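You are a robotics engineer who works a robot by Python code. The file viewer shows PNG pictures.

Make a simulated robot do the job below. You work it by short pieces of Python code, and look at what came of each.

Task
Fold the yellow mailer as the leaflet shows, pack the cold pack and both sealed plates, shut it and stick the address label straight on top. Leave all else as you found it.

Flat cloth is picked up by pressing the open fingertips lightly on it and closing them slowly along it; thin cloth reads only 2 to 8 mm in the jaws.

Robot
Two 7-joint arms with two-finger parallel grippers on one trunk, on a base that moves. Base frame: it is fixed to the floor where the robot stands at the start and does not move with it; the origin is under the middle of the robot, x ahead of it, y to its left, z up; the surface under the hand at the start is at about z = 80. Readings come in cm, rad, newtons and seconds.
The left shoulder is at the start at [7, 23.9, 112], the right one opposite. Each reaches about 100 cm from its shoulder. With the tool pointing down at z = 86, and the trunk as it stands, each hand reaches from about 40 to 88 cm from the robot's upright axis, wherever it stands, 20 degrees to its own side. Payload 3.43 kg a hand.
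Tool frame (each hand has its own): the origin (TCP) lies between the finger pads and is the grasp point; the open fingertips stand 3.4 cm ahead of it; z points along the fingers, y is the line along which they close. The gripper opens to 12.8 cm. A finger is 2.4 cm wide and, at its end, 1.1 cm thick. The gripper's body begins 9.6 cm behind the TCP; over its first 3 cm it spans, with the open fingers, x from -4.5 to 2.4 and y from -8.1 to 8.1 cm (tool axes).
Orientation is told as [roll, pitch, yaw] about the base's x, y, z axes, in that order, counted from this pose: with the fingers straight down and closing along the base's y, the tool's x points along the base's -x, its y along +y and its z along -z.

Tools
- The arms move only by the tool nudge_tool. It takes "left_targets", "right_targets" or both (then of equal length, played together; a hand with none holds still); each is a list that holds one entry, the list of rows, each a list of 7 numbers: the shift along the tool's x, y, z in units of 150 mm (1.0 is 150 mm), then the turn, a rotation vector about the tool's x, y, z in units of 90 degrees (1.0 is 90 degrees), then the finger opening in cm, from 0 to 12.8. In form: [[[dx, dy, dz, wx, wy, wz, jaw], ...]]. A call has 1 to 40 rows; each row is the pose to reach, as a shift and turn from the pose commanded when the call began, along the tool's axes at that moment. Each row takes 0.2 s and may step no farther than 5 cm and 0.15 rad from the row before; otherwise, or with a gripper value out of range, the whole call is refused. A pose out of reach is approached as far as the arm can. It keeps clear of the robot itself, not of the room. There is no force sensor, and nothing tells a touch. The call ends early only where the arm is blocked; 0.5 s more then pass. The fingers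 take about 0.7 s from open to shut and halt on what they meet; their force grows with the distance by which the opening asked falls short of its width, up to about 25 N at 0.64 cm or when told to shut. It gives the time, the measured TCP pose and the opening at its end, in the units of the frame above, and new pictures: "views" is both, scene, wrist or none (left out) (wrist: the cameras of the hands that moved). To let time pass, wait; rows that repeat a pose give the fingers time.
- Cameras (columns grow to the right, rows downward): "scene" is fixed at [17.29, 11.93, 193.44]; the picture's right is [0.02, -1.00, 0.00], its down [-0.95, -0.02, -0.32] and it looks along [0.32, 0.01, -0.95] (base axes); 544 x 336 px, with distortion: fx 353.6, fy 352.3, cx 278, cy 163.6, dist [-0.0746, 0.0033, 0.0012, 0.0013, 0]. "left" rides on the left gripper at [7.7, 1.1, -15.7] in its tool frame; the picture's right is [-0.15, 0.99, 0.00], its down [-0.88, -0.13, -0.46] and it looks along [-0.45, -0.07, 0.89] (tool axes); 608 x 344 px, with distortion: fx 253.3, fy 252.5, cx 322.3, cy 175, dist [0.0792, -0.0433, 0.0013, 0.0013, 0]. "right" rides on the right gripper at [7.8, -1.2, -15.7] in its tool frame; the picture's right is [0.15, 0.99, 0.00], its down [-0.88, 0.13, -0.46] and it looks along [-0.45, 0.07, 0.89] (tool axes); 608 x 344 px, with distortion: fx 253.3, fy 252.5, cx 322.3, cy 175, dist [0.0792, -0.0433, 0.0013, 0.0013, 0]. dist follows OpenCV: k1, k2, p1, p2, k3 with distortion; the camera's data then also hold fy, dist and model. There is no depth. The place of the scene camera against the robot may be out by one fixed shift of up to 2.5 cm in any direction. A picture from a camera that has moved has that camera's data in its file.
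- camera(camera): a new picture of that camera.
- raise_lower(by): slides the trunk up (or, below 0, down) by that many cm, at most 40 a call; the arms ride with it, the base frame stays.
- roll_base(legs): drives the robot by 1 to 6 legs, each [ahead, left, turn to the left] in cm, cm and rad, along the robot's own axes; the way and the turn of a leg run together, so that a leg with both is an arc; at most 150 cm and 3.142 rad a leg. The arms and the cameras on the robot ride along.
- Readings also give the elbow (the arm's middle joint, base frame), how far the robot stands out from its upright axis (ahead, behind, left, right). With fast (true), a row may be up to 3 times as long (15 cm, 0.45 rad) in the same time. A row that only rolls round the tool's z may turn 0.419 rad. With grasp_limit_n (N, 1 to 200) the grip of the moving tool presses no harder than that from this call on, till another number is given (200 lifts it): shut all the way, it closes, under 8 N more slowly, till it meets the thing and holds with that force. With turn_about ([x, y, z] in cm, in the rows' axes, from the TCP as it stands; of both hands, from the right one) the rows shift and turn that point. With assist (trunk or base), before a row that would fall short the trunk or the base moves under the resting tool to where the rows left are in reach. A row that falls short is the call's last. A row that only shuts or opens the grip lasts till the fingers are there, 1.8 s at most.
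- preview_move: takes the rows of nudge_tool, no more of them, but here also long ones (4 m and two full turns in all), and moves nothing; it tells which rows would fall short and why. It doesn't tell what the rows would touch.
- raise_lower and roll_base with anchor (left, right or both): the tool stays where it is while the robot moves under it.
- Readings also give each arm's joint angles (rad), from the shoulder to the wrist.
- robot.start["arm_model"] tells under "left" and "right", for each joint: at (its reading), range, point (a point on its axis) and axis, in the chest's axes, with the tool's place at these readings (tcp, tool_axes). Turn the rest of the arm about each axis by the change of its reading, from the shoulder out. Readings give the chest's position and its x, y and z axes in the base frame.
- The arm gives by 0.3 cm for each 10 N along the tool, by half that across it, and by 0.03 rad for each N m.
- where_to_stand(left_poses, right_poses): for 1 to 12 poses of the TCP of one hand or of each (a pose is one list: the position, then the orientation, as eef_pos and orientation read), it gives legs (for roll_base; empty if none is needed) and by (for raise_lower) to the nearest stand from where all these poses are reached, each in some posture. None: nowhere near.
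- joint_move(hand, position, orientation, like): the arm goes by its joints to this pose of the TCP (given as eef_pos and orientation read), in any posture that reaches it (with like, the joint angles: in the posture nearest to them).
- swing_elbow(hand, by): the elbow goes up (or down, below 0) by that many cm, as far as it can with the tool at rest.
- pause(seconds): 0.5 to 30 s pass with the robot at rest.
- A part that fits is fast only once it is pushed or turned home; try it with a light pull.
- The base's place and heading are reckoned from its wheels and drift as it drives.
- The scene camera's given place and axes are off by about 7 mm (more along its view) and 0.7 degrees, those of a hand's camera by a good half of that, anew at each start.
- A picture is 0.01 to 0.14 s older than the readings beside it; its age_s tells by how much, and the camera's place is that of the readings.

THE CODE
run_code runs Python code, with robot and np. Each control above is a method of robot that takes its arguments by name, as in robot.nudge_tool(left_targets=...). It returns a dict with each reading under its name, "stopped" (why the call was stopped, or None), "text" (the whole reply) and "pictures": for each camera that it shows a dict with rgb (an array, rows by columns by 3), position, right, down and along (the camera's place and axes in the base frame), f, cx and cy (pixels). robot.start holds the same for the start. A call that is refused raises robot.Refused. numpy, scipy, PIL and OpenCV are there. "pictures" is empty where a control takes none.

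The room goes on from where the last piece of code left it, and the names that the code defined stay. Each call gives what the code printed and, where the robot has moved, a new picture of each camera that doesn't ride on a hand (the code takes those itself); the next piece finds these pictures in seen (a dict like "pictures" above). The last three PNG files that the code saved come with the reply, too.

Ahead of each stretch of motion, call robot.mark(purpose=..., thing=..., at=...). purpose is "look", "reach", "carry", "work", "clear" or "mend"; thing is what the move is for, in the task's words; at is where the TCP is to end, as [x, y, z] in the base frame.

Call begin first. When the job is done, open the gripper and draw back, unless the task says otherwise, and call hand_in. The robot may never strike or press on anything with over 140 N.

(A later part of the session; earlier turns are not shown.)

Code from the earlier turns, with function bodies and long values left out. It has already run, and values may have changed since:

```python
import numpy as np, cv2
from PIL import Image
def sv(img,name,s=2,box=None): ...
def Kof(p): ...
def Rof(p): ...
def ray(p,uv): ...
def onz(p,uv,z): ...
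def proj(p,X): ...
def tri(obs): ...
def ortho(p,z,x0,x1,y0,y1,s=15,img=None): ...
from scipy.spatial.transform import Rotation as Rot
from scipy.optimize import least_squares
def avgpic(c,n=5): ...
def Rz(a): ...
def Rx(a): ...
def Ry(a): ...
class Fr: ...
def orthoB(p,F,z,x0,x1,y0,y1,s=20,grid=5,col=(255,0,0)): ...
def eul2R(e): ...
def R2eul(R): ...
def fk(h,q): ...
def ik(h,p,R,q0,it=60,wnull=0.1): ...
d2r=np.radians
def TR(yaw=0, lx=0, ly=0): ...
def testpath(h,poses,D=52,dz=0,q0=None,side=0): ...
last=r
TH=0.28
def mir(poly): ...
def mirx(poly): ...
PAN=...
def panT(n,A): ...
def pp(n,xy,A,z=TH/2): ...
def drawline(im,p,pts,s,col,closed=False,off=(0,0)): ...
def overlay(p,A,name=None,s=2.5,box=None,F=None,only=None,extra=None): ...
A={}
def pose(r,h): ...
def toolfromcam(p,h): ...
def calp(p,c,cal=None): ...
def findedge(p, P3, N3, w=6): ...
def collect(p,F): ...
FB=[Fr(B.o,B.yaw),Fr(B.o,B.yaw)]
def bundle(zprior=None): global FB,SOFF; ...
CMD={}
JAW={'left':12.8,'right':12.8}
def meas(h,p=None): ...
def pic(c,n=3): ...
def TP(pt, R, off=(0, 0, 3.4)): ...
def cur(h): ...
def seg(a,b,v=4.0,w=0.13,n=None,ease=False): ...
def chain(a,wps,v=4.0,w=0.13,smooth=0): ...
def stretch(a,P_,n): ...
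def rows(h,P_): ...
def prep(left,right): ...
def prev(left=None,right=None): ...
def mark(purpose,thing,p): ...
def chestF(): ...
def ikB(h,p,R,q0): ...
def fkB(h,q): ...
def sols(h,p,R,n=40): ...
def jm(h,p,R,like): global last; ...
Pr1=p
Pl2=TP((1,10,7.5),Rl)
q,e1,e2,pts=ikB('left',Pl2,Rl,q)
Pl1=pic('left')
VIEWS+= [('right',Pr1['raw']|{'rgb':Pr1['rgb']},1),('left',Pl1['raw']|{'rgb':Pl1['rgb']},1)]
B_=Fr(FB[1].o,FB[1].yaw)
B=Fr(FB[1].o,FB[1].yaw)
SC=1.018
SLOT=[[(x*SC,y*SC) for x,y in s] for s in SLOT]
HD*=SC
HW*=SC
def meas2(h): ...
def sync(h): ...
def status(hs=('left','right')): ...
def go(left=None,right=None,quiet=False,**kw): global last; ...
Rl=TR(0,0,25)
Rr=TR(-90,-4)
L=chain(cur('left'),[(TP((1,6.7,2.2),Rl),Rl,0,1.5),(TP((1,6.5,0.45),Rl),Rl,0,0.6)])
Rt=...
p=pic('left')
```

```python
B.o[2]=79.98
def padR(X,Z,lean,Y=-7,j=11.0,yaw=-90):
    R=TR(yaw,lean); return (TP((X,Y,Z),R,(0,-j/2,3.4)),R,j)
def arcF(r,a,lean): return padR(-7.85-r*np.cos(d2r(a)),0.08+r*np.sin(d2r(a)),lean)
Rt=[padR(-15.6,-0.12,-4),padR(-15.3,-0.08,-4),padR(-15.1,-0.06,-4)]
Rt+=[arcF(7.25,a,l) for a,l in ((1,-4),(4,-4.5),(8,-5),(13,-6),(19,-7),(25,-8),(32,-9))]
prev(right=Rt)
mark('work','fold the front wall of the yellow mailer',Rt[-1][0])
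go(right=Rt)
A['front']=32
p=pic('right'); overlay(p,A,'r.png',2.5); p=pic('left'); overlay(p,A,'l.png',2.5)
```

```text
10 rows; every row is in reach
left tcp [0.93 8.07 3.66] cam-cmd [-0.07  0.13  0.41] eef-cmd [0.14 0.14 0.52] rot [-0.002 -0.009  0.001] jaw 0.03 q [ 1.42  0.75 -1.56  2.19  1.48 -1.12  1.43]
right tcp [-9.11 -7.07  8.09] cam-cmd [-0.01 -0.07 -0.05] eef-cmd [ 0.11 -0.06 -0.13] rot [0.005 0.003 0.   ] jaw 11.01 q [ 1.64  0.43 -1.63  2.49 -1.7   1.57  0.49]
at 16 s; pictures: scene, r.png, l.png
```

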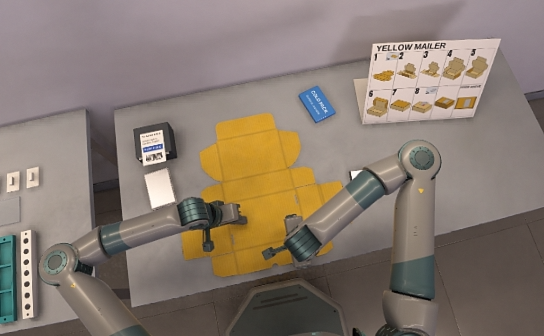

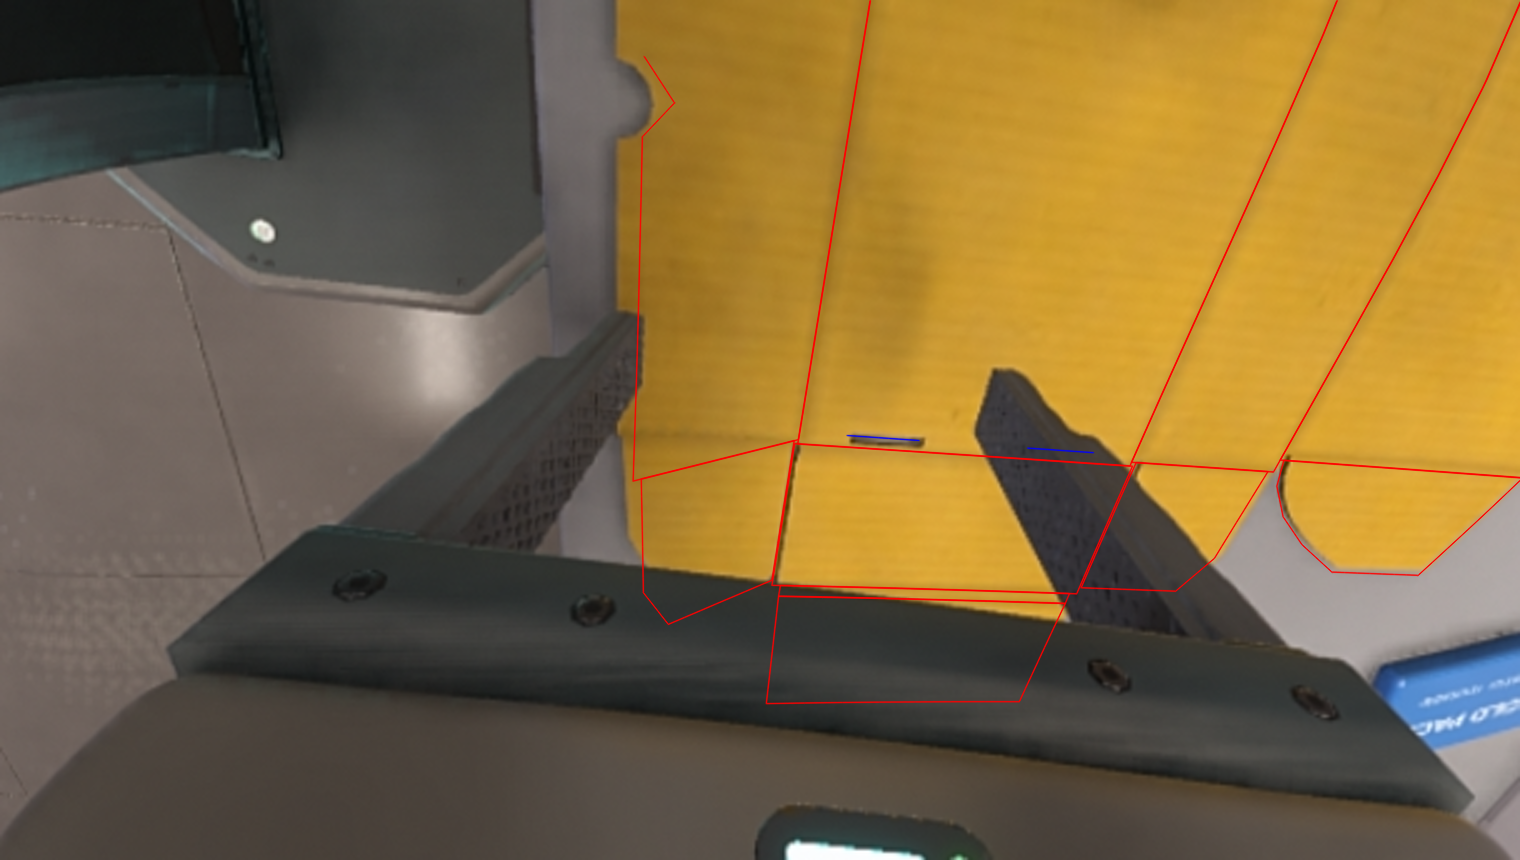

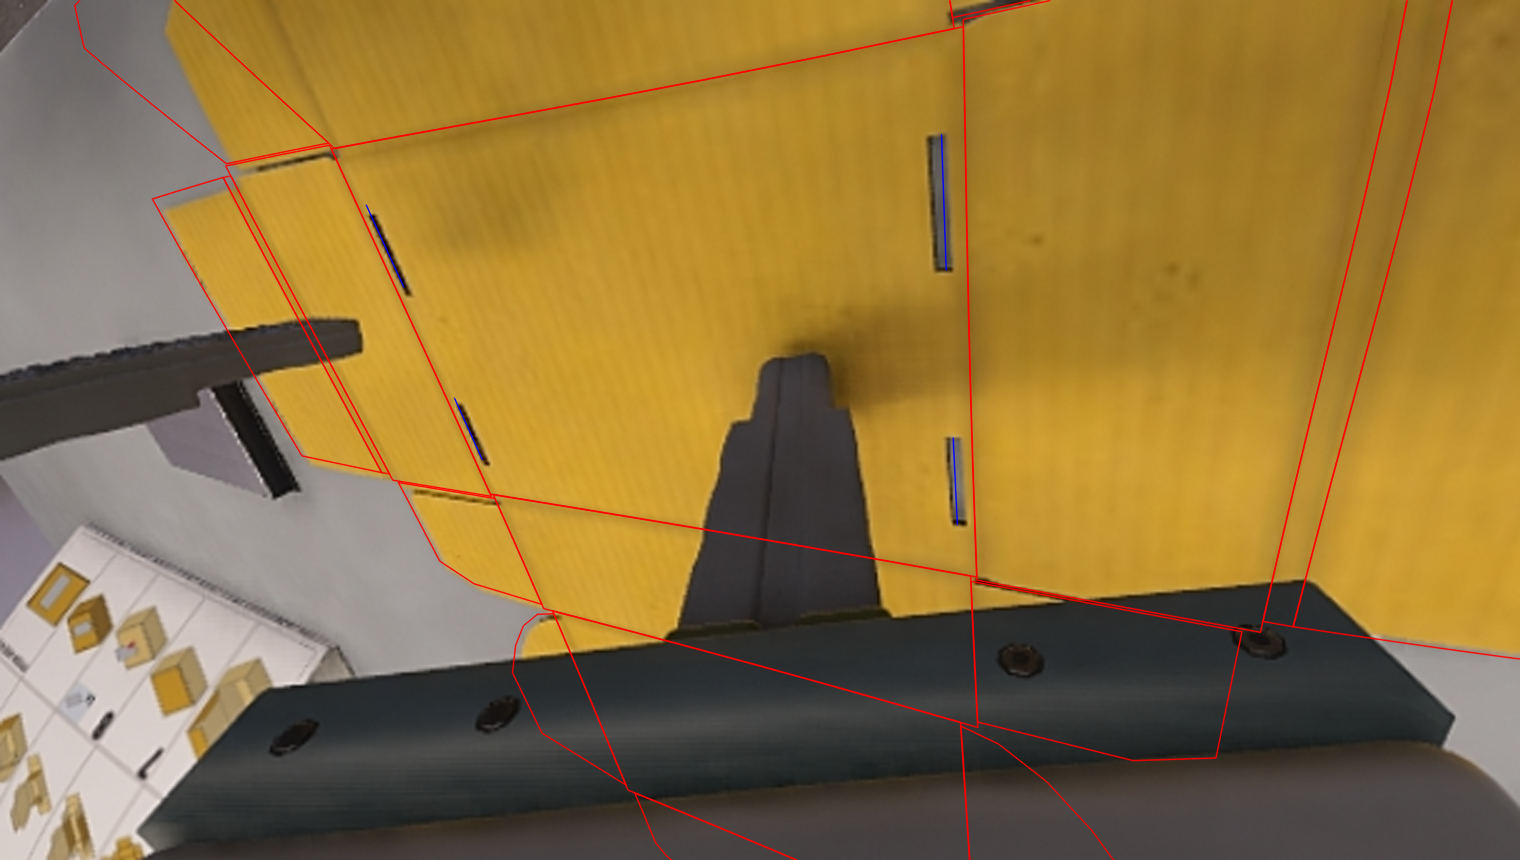

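```python
bundle(zprior=79.98)
for n in PAN:
    k=1.0115/SC
    par,o,ax,poly=PAN[n]; PAN[n]=(par,None if o is None else (o[0]*k,o[1]*k),ax,[(x*k,y*k) for x,y in poly])
SLOT=[[(x*k,y*k) for x,y in s] for s in SLOT]; HD*=k;HW*=k;SC=1.0115
pr=pic('right');pl=pic('left');ps=pic('scene')
Image.fromarray(orthoB(pr,B,TH,-19,20,-22,6,30,grid=2)).save('r.png')
Image.fromarray(orthoB(pl,B,TH,-16,18,-29,29,25,grid=2)).save('l.png')
sv(pl['rgb'],'z.png',6,(30,0,230,200))
```

```text
[42, 63, 28, 59, 102, 95, 4, 27]
left 0 rms 0.39
right 0 rms 0.27
left 1 rms 0.32
right 1 rms 0.36
scene 1 rms 0.14
scene 1 rms 0.16
right 1 rms 0.06
left 1 rms 0.50
left tips [ 1.1 -0.3  1.1 -0.  -0.4 -0.4 -0.4 -1.4]
right tips [ 0.7  0.9  0.4  0.1 -1.5 -0.1 -1.1  0.4]
left [ 0.13 -0.01  0.27] [ 0.22 -0.17  0.14]
right [-0.12  0.35  0.4 ] [-0.13  0.39 -0.04]
scene [ 0.11 -0.05  0.79] [-1.29 -0.46 -1.11]
[36.72 17.27 79.97] 13.57
[36.77 17.65 79.97] 14.0
1.1066781170181004 {'de': np.float64(0.27), 'df': np.float64(0.45), 'ee': np.float64(0.29), 'et': np.float64(0.35), 'fe': np.float64(0.24), 'ie': np.float64(0.41), 'is': np.float64(0.17), 'te': np.float64(0.42), 'ts': np.float64(0.2)}
at 16 s; pictures: r.png, l.png, z.png
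```

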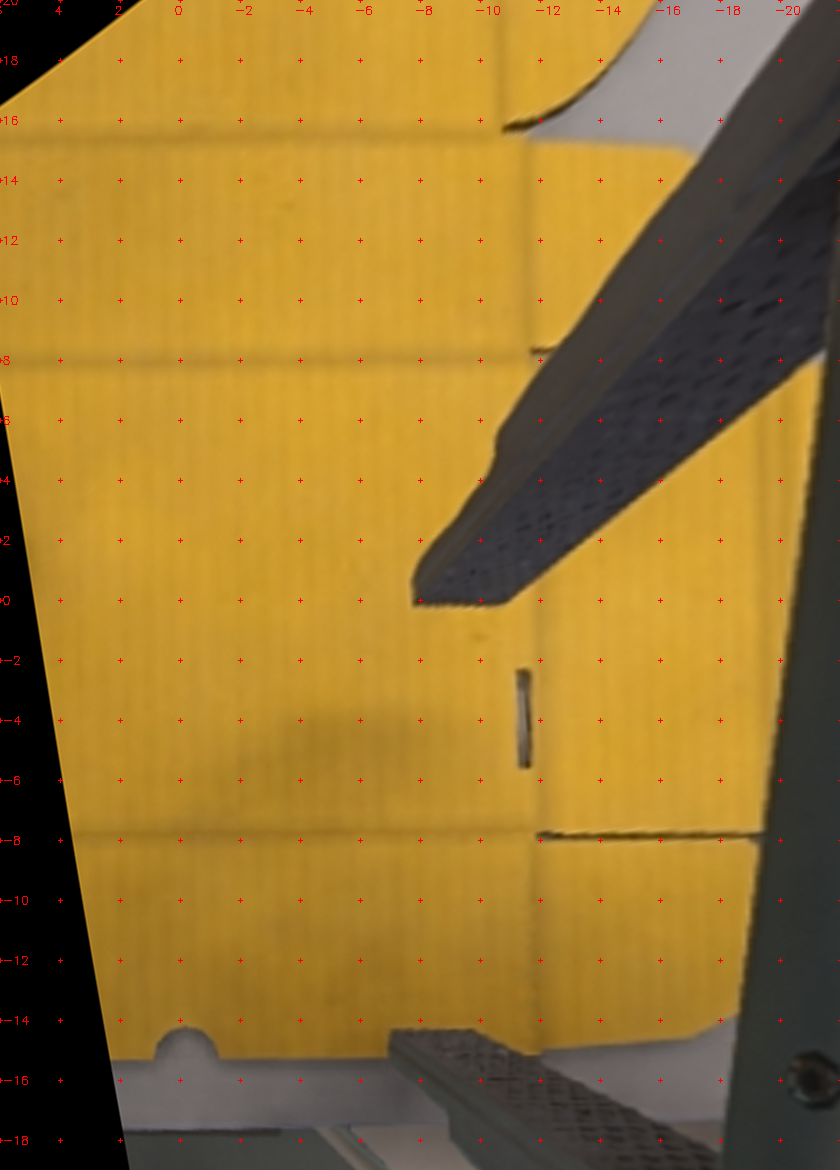

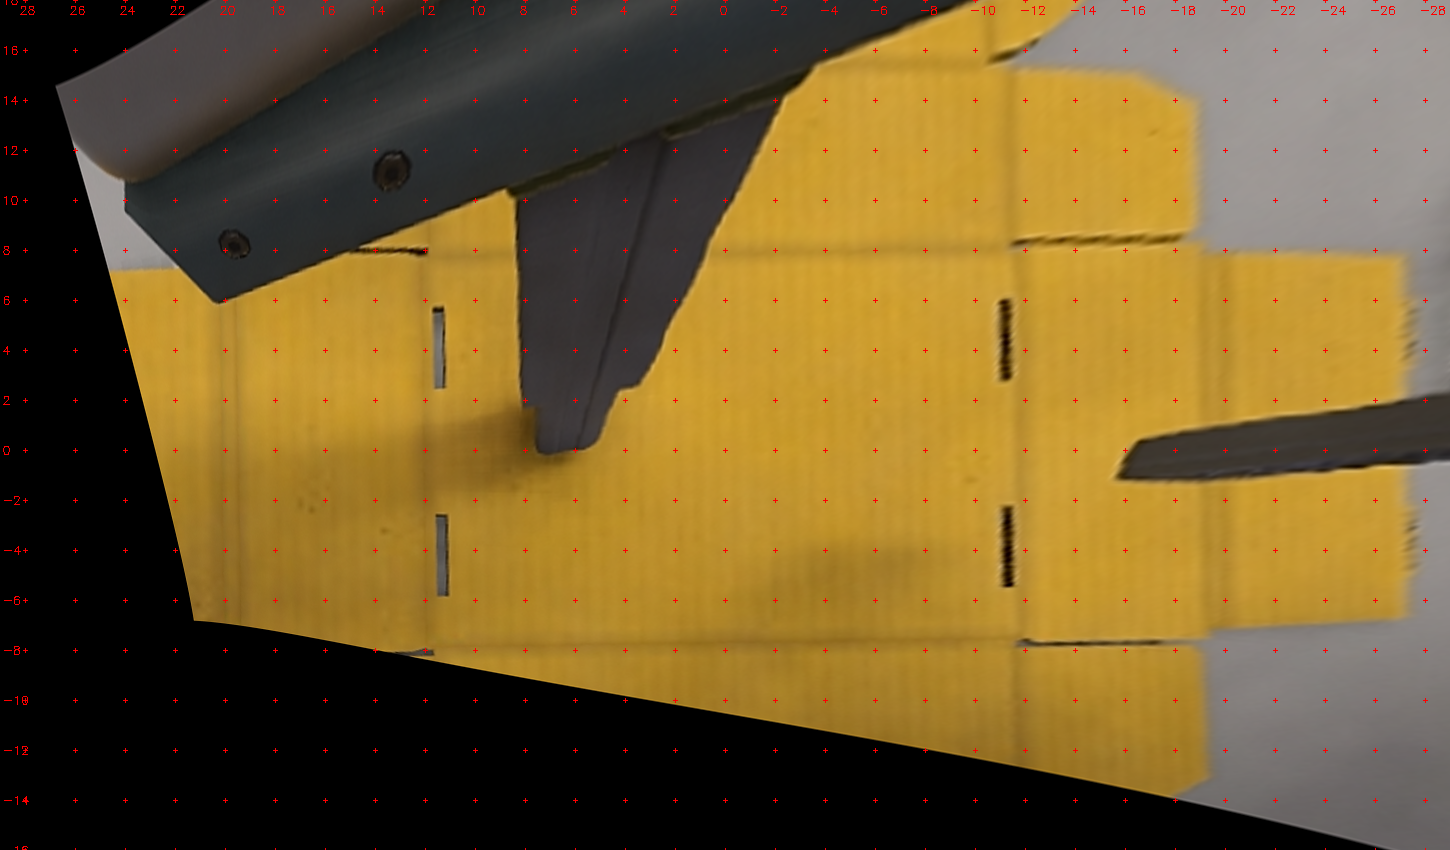

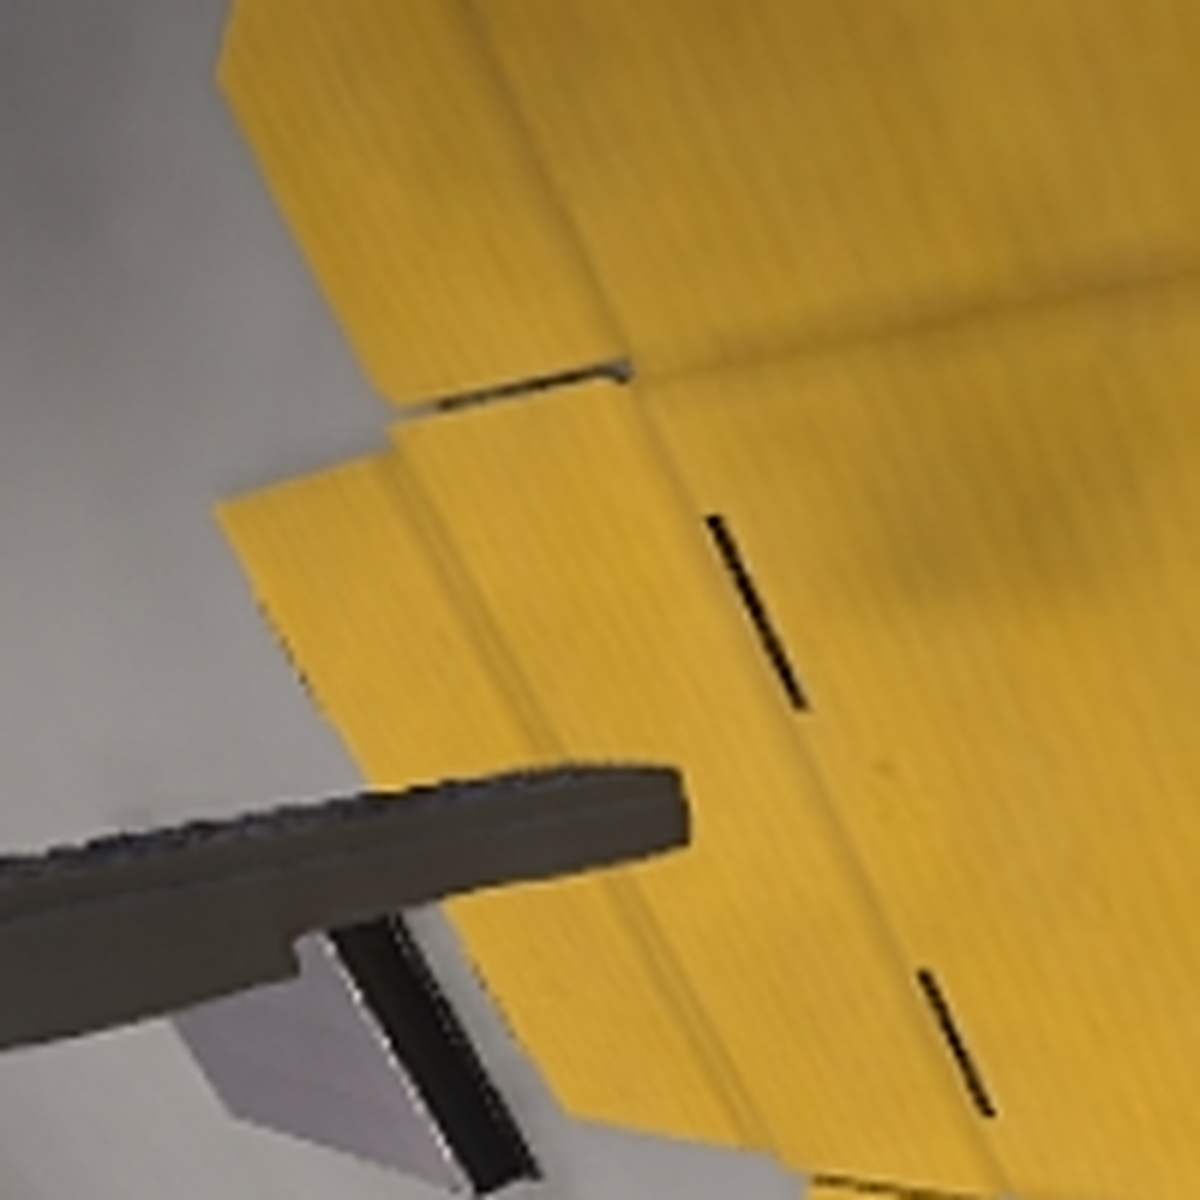

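```python
B=Fr(B.w([0.12,0.03,0]),B.yaw+d2r(0.8)); A['front']=0
Rl=TR(0,0,35)
a=cur('left')
L=chain(a,[(a[0]+[0.2,-0.3,1.3],a[1],0,1.5),(TP((3.5,-1.3,1.7),Rl),Rl,0,3),(TP((3.5,-1.8,0.12),Rl),Rl,0,0.8)],smooth=1)
Rt=chain(cur('right'),[padR(-15.9,2.2,-5,Y=-4.5)+(1.5,),padR(-15.85,0.6,-3,Y=-3.5)+(1.0,),padR(-15.8,-0.12,-3,Y=-3.5)+(0.4,)])
prev(L,Rt)
mark('mend','front wall of the yellow mailer',Rt[-1][0])
go(L,stretch(cur('right'),Rt,len(L)+1))
p=pic('right'); overlay(p,A,'r.png',2.5); p=pic('left'); overlay(p,A,'l.png',2.5)
```

```text
8 rows; every row is in reach
left tcp [3.44 0.51 3.65] cam-cmd [-0.06  0.36  0.74] eef-cmd [-0.11  0.23  0.65] rot [-0.004 -0.007 -0.001] jaw 0.03 q [ 1.33  0.63 -1.5   2.08  1.44 -0.99  1.43]
right tcp [-10.46  -3.38   3.73] cam-cmd [0.02 0.12 0.16] eef-cmd [0.04 0.06 0.17] rot [0.003 0.001 0.002] jaw 11.0 q [ 1.54  0.35 -1.67  2.4  -1.72  1.54  0.47]
at 18 s; pictures: scene, r.png, l.png
```

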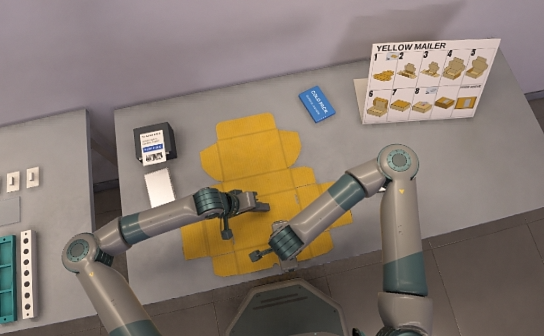

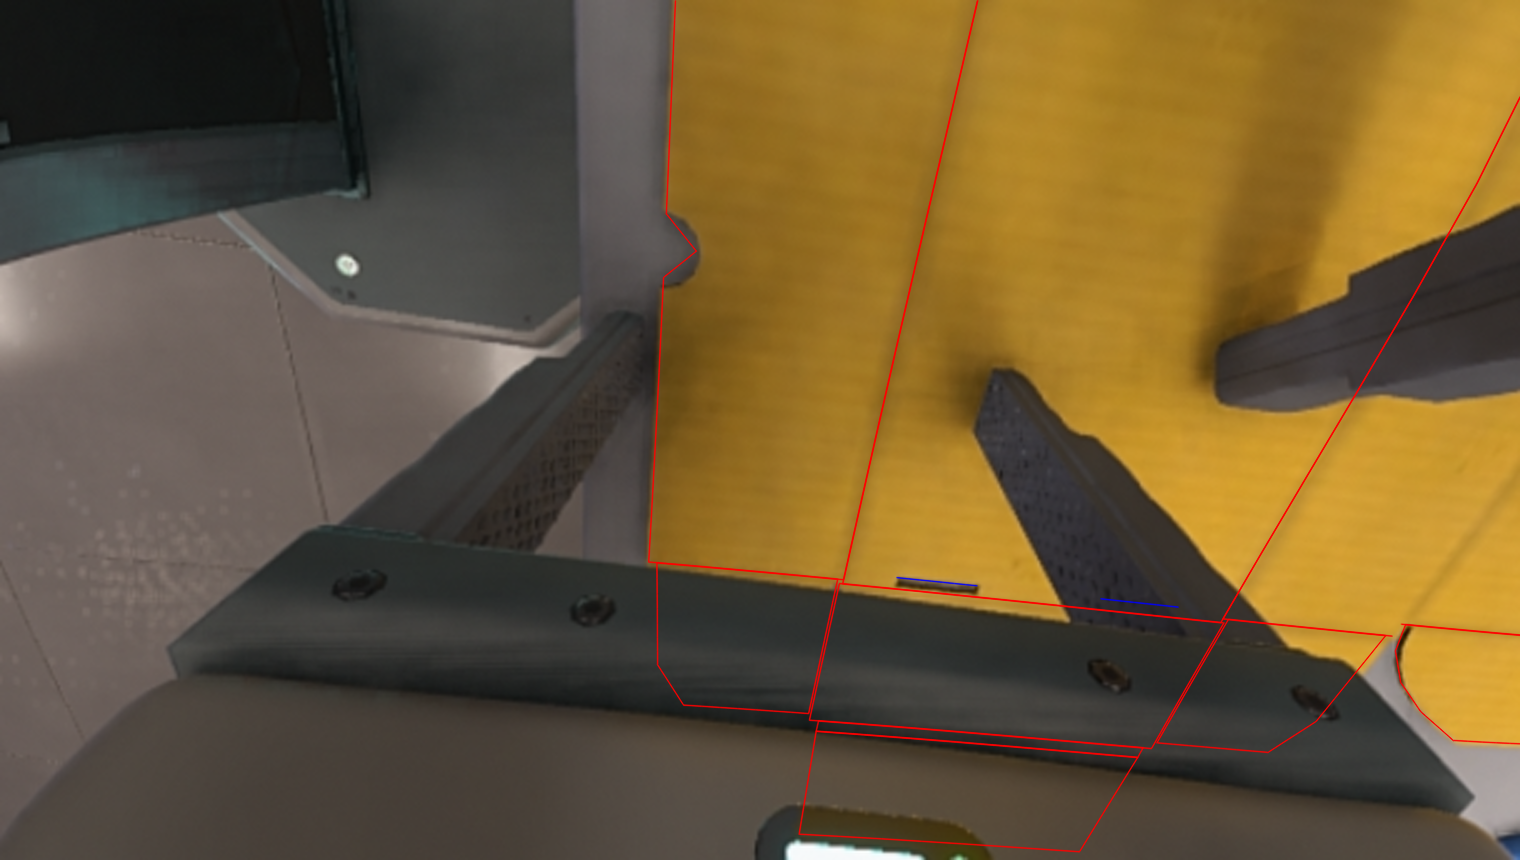

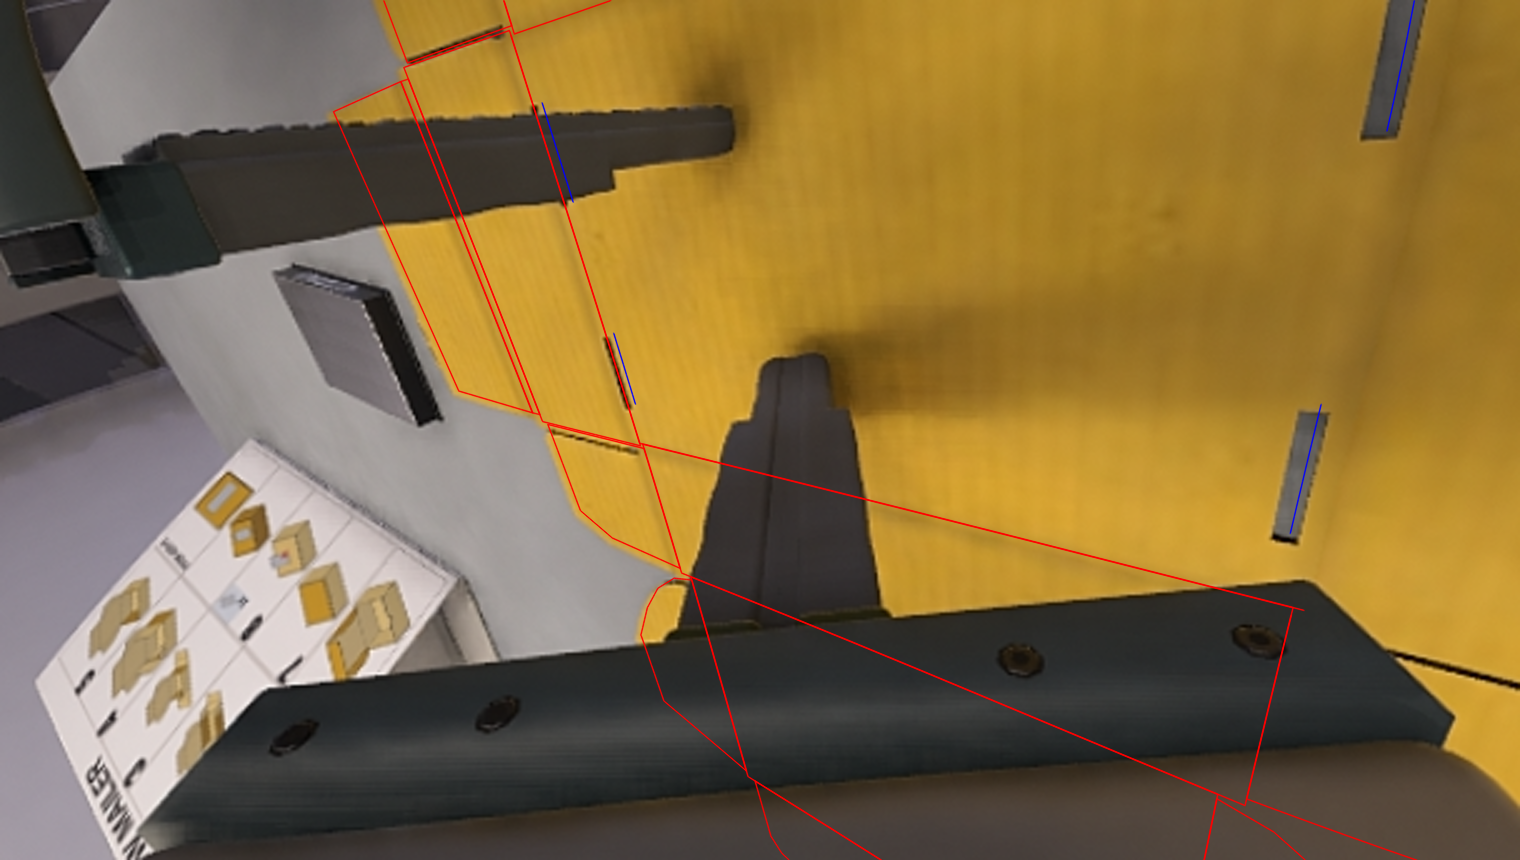

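```python
Rt=[padR(-15.45,-0.2,-3,Y=-3.5),padR(-15.15,-0.18,-3,Y=-3.5),padR(-14.92,-0.15,-3,Y=-3.5)]
mark('work','fold the front wall of the yellow mailer',Rt[-1][0])
go(right=Rt)
p=pic('right'); overlay(p,A,'r.png',6,(200,60,420,220))
```

```text
left tcp [3.45 0.51 3.64] cam-cmd [-0.05  0.36  0.74] eef-cmd [-0.11  0.22  0.65] rot [-0.004 -0.008 -0.   ] jaw 0.03 q [ 1.33  0.63 -1.5   2.07  1.44 -0.99  1.43]
right tcp [-9.8  -3.54  3.62] cam-cmd [-0.19 -0.04  0.09] eef-cmd [-0.15 -0.01  0.13] rot [0.004 0.019 0.   ] jaw 11.13 q [ 1.54  0.36 -1.67  2.37 -1.7   1.53  0.43]
at 19 s; pictures: scene, r.png
```

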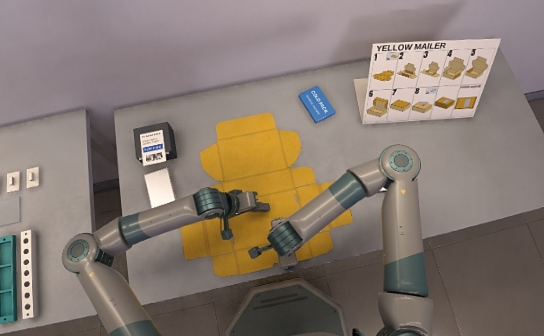

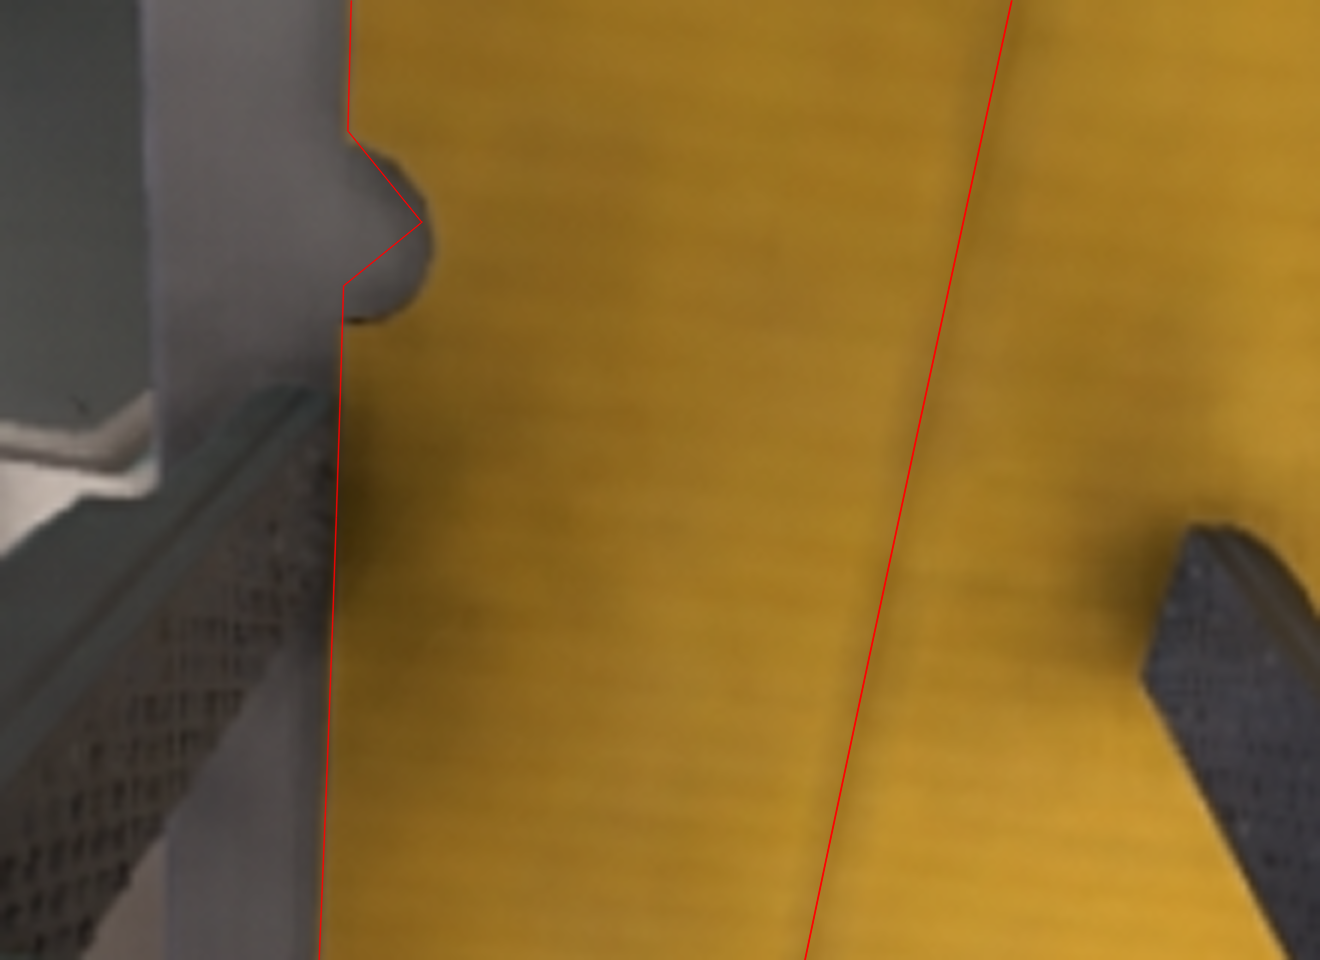

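```python
def arcF(r,a,lean,Y=-3.5,j=11): return padR(-7.81-r*np.cos(d2r(a)),0.12+r*np.sin(d2r(a)),lean,Y=Y,j=j)
Rt=[arcF(r_,a,l) for r_,a,l in ((7.03,-1,-3),(7.0,3,-4),(6.98,9,-6),(6.96,16,-8),(6.94,23,-10),(6.92,30,-11))]
prev(right=Rt)
go(right=Rt)
A['front']=30
p=pic('right'); overlay(p,A,'r.png',2.5); p=pic('left'); overlay(p,A,'l.png',2.5)
```

```text
6 rows; every row is in reach
left tcp [3.75 0.4  3.43] cam-cmd [0.25 0.25 0.53] eef-cmd [0.28 0.14 0.62] rot [-0.006 -0.015  0.002] jaw 0.03 q [ 1.34  0.63 -1.52  2.08  1.43 -0.97  1.43]
right tcp [-9.21 -3.53  7.88] cam-cmd [-0.16 -0.03 -0.09] eef-cmd [ 0.02 -0.13 -0.12] rot [-0.     0.01   0.002] jaw 11.14 q [ 1.64  0.32 -1.64  2.45 -1.73  1.58  0.54]
at 21 s; pictures: scene, r.png, l.png
```

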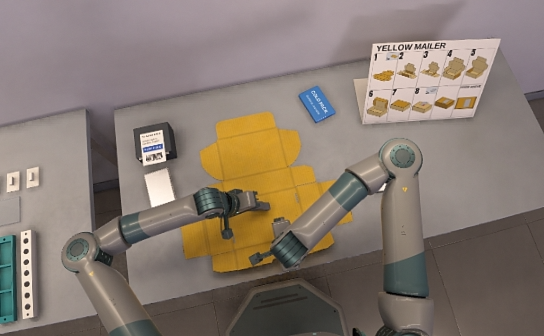

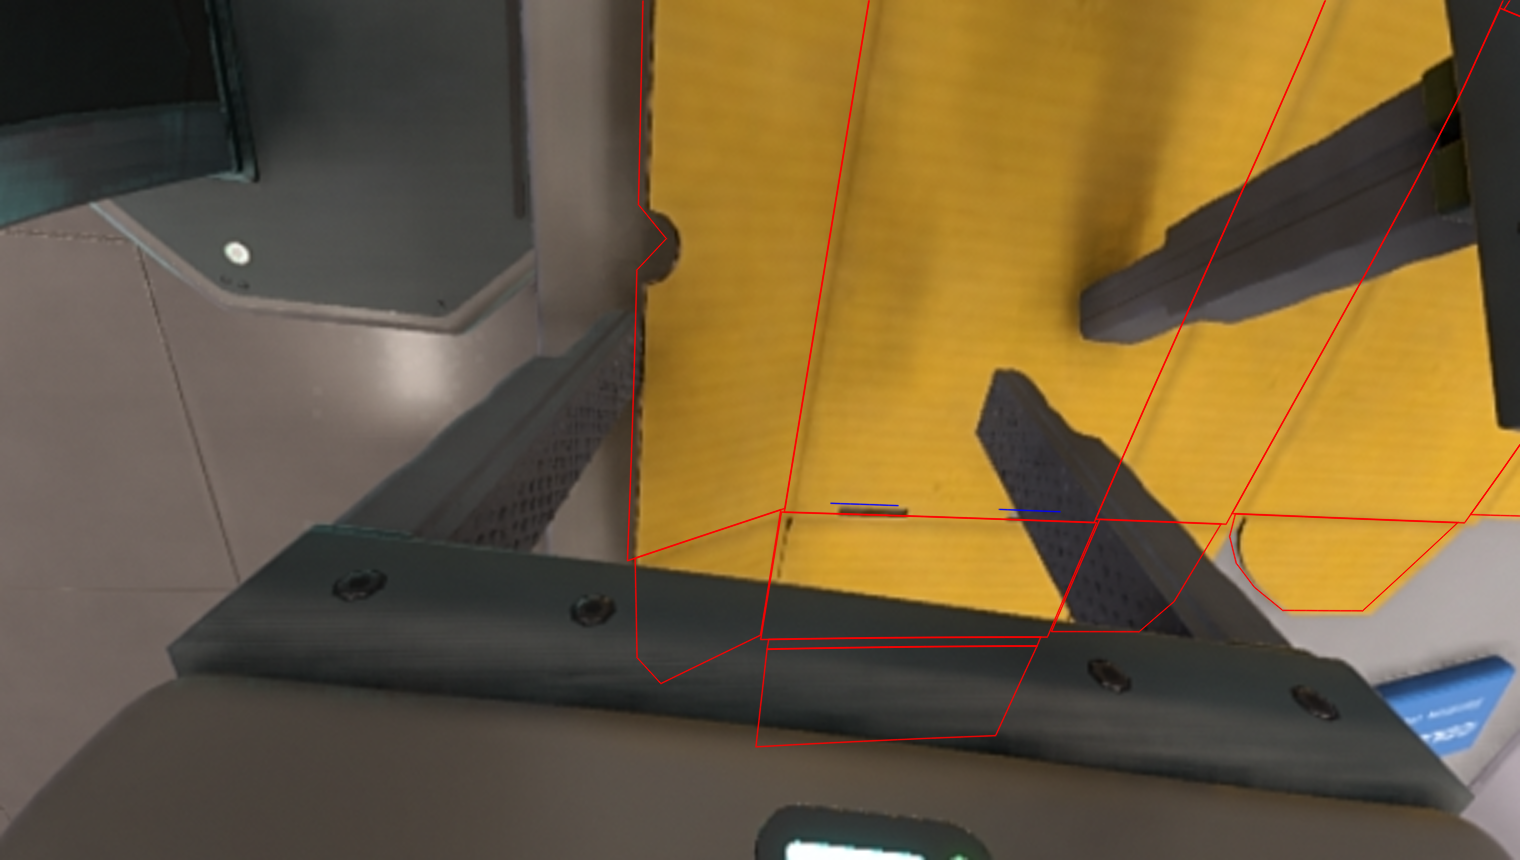

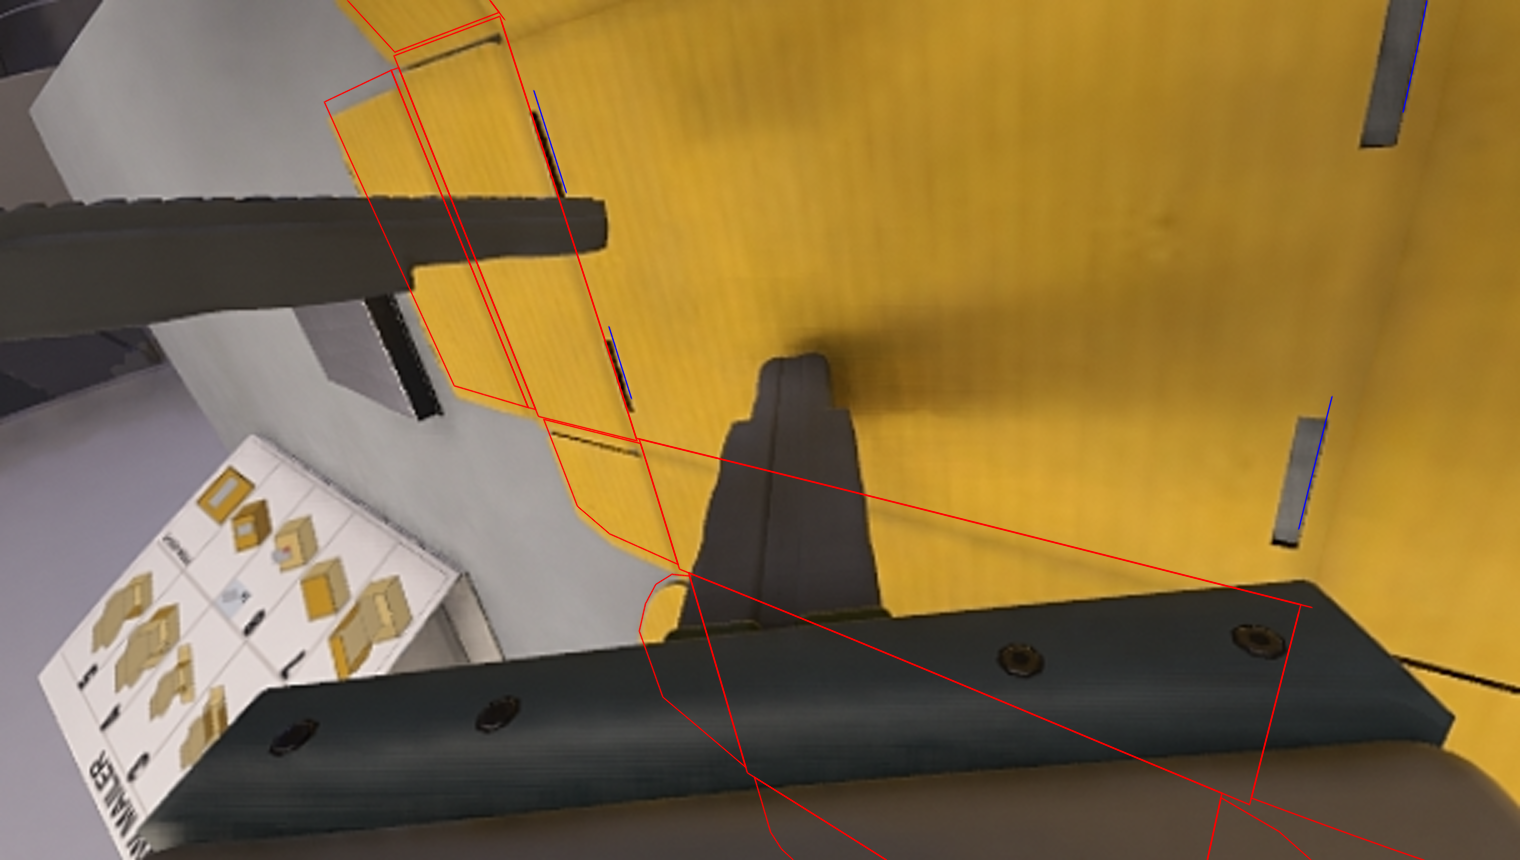

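```python
def arcF(r,a,lean,Y=-3.5,j=11): return padR(-7.5-r*np.cos(d2r(a)),0.14+r*np.sin(d2r(a)),lean,Y=Y,j=j)
Rt=[arcF(r_,a,l) for r_,a,l in ((7.2,37,-11),(7.2,45,-11),(7.2,53,-10),(7.2,60,-8),(7.6,61,-7),(8.3,58,-6),(8.5,52,-5))]
go(right=Rt)
pr=pic('right');pl=pic('left')
B=Fr(B.w([0.3,-0.1,0]),B.yaw)
A['front']=45
overlay(pr,A,'r.png',2.5); overlay(pl,A,'l.png',2.5)
```

```text
left tcp [3.75 0.41 3.42] cam-cmd [0.25 0.26 0.52] eef-cmd [0.28 0.14 0.61] rot [-0.007 -0.014  0.003] jaw 0.03 q [ 1.34  0.63 -1.52  2.08  1.43 -0.97  1.44]
right tcp [-7.5  -3.54 10.66] cam-cmd [ 0.05 -0.04 -0.04] eef-cmd [ 0.04 -0.16 -0.2 ] rot [ 0.006 -0.005  0.003] jaw 10.98 q [ 1.67  0.37 -1.57  2.35 -1.57  1.56  0.39]
at 23 s; pictures: scene, r.png, l.png
```

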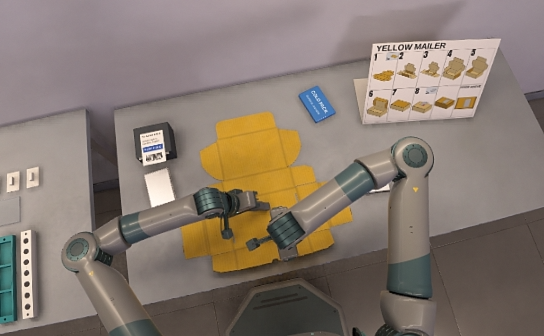

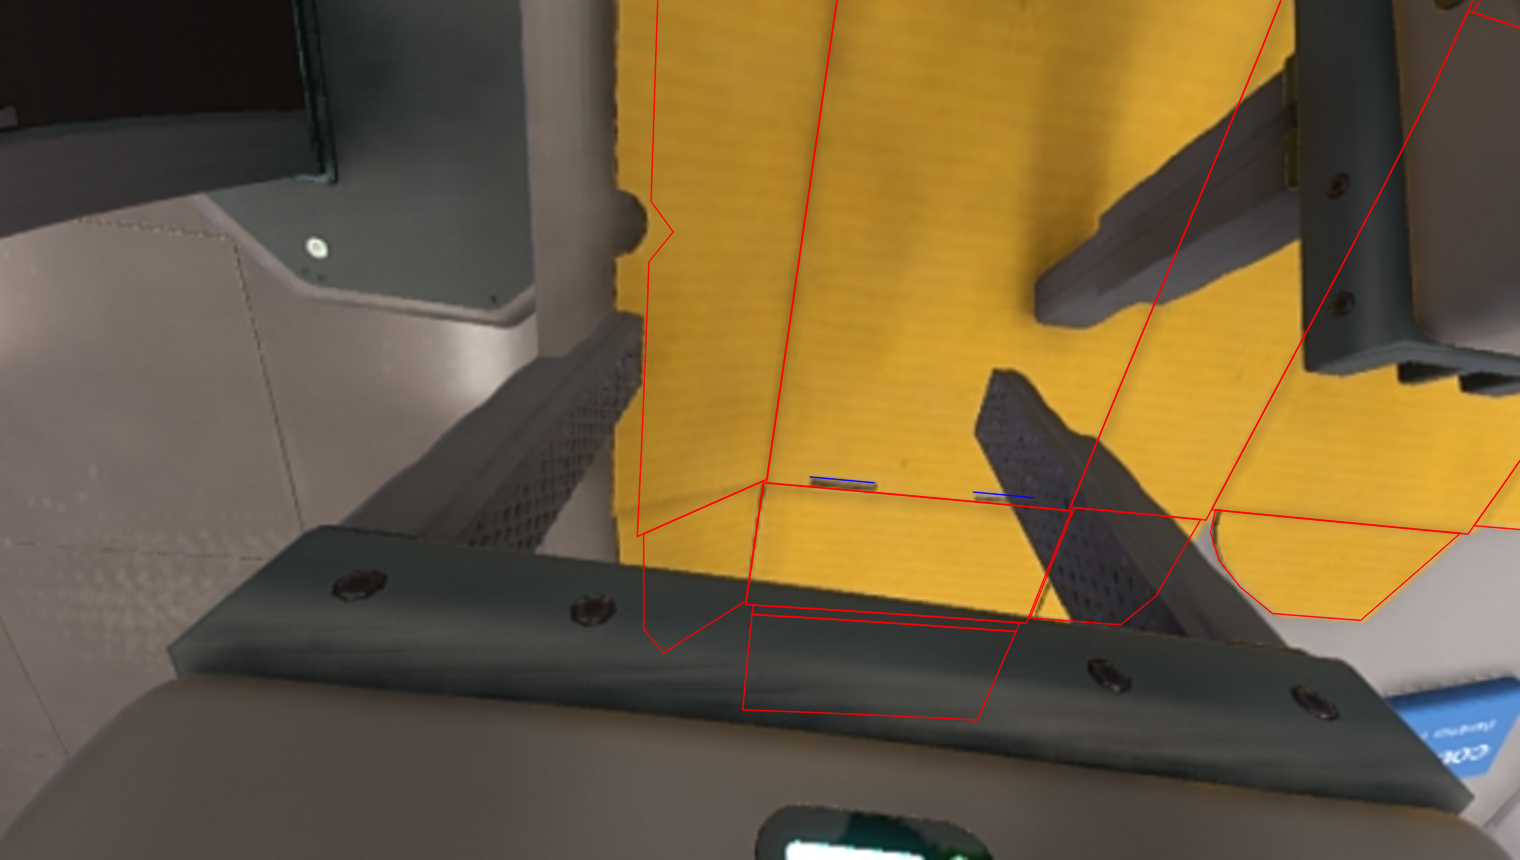

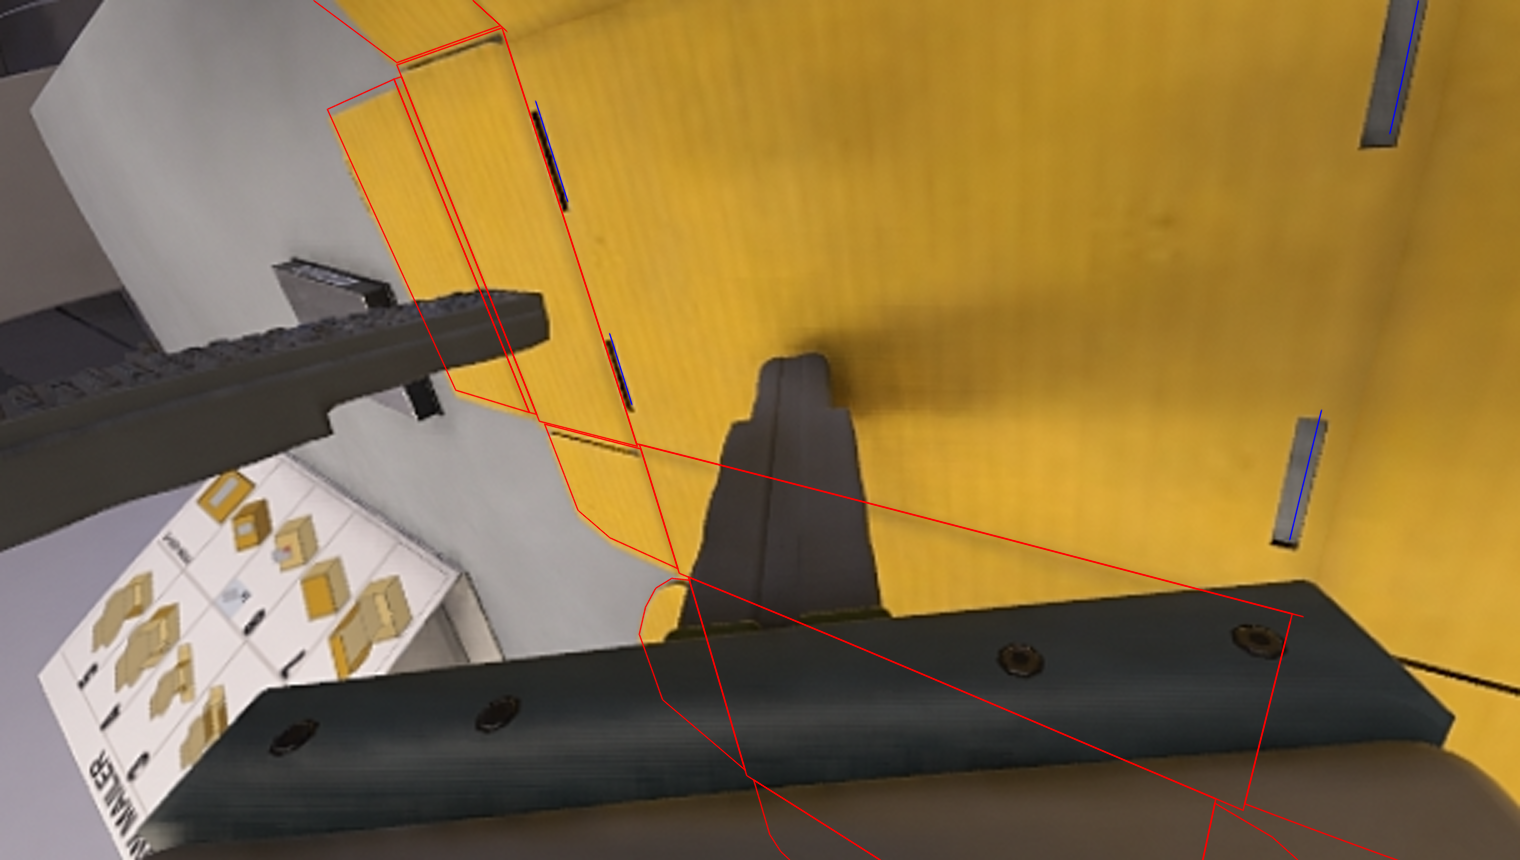

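```python
def px(u,v,s=2.5,off=(0,0)): return ((u+0.5)/s-0.5+off[0],(v+0.5)/s-0.5+off[1])
def fitpts(obs,free,pose_=False,A0=None,apply=True):
    global B
    A0=dict(A if A0 is None else A0)
    def un(v):
        a=dict(A0); a.update(dict(zip(free,v)))
        F=Fr(B.w([v[-3],v[-2],0]),B.yaw+d2r(v[-1])) if pose_ else B
        return a,F
    def res(v):
        a,F=un(v); return np.concatenate([proj(p,F.w(pp(n,xy,a)))-np.array(uv) for p,n,xy,uv in obs]+[0.003*(v[:len(free)]-v0[:len(free)])])
    v0=np.array([A0.get(n,0) for n in free]+([0,0,0] if pose_ else []),float)
    s=least_squares(res,v0); a,F=un(s.x); print(dict(zip(free+['dx','dy','dyaw'],np.round(s.x,2))),'res',np.round(s.fun[:2*len(obs)],1))
    if apply: A.update(a); B=F
for n in PAN: print(n,np.round(PAN[n][3],2).tolist())
fitpts([(pr,'front',(-15.3,-11.68),px(616,517)),(pr,'front',(-14.25,0),px(647,222))],['front'])
```

```text
base [[-7.81, -11.89], [7.81, -11.89], [7.81, 11.89], [-7.81, 11.89]]
front [[-7.81, -11.68], [-15.27, -11.68], [-15.27, -0.91], [-14.36, 0.0], [-15.27, 0.91], [-15.27, 11.68], [-7.81, 11.68]]
back [[7.81, -11.68], [15.27, -11.68], [15.27, 11.68], [7.81, 11.68]]
lid [[15.27, -11.03], [30.55, -11.03], [30.55, 11.03], [15.27, 11.03]]
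tuck [[30.55, -10.47], [35.81, -10.42], [37.02, -9.81], [37.58, -8.5], [37.58, 8.5], [37.02, 9.81], [35.81, 10.42], [30.55, 10.47]]
fearL [[-8.04, 11.68], [-8.04, 19.12], [-13.45, 19.12], [-14.67, 16.89], [-14.97, 11.68]]
bearL [[8.04, 11.68], [8.04, 19.12], [13.45, 19.12], [14.67, 16.89], [14.97, 11.68]]
dustL [[15.48, 11.03], [15.88, 12.44], [17.2, 14.16], [19.22, 15.78], [22.05, 17.45], [27.72, 17.45], [30.04, 11.03]]
sideL [[-7.94, 11.89], [-7.94, 19.52], [7.94, 19.52], [7.94, 11.89]]
spineL [[-7.54, 19.52], [-7.54, 20.18], [7.54, 20.18], [7.54, 19.52]]
innerL [[-7.54, 20.18], [-7.23, 27.41], [7.23, 27.41], [7.54, 20.18]]
fearR [[-8.04, -11.68], [-8.04, -19.12], [-13.45, -19.12], [-14.67, -16.89], [-14.97, -11.68]]
bearR [[8.04, -11.68], [8.04, -19.12], [13.45, -19.12], [14.67, -16.89], [14.97, -11.68]]
dustR [[15.48, -11.03], [15.88, -12.44], [17.2, -14.16], [19.22, -15.78], [22.05, -17.45], [27.72, -17.45], [30.04, -11.03]]
sideR [[-7.94, -11.89], [-7.94, -19.52], [7.94, -19.52], [7.94, -11.89]]
spineR [[-7.54, -19.52], [-7.54, -20.18], [7.54, -20.18], [7.54, -19.52]]
innerR [[-7.54, -20.18], [-7.23, -27.41], [7.23, -27.41], [7.54, -20.18]]
{'front': np.float64(31.86)} res [-0.6 -0.8  1.6 -0.3]
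at 23 s; pictures: none, as the robot has not moved
```

```python
def EF(a,dz=1.5,dx=0.15): return (-7.81-7.55*np.cos(d2r(a))+dx,0.14+7.55*np.sin(d2r(a))-dz)
Y=-5.5
Rt=[padR(-14.3,6.1,-4,Y=-4),padR(-15.0,4.6,-4,Y=-4.8),padR(-15.0,2.9,-4,Y=Y),padR(-14.3,2.6,-4,Y=Y)]
Rt+=[padR(*EF(a),-5,Y=Y,j=j) for a,j in ((38,11),(48,10.5),(58,9.5),(68,8.5))]
pol=lambda r,a:(-7.81-r*np.cos(d2r(a)),0.14+r*np.sin(d2r(a)))
Rt+=[padR(*pol(r_,a),l,Y=Y,j=j) for r_,a,l,j in ((5.7,74,-4,7.5),(5.4,88,-2,6.5),(5.3,100,0,5.5),(5.3,111,0,5),(5.3,119,0,5),(5.3,120,0,5),(5.3,105,0,5),(5.4,88,0,5),(5.9,68,0,5))]
prev(right=Rt)
mark('work','fold the front wall of the yellow mailer',Rt[-1][0])
go(right=Rt)
pr=pic('right');pl=pic('left')
A['front']=90
overlay(pr,A,'r.png',2.5); overlay(pl,A,'l.png',2.5)
```

```text
17 rows; every row is in reach
left tcp [3.39 0.51 3.42] cam-cmd [0.19 0.26 0.52] eef-cmd [0.22 0.15 0.62] rot [-0.006 -0.013  0.002] jaw 0.03 q [ 1.34  0.63 -1.52  2.07  1.43 -0.97  1.43]
right tcp [-7.54 -5.5   8.94] cam-cmd [-0.02 -0.   -0.07] eef-cmd [ 0.18  0.03 -0.08] rot [ 0.005 -0.001  0.001] jaw 5.04 q [ 1.62  0.44 -1.59  2.32 -1.54  1.54  0.29]
at 27 s; pictures: scene, r.png, l.png
```

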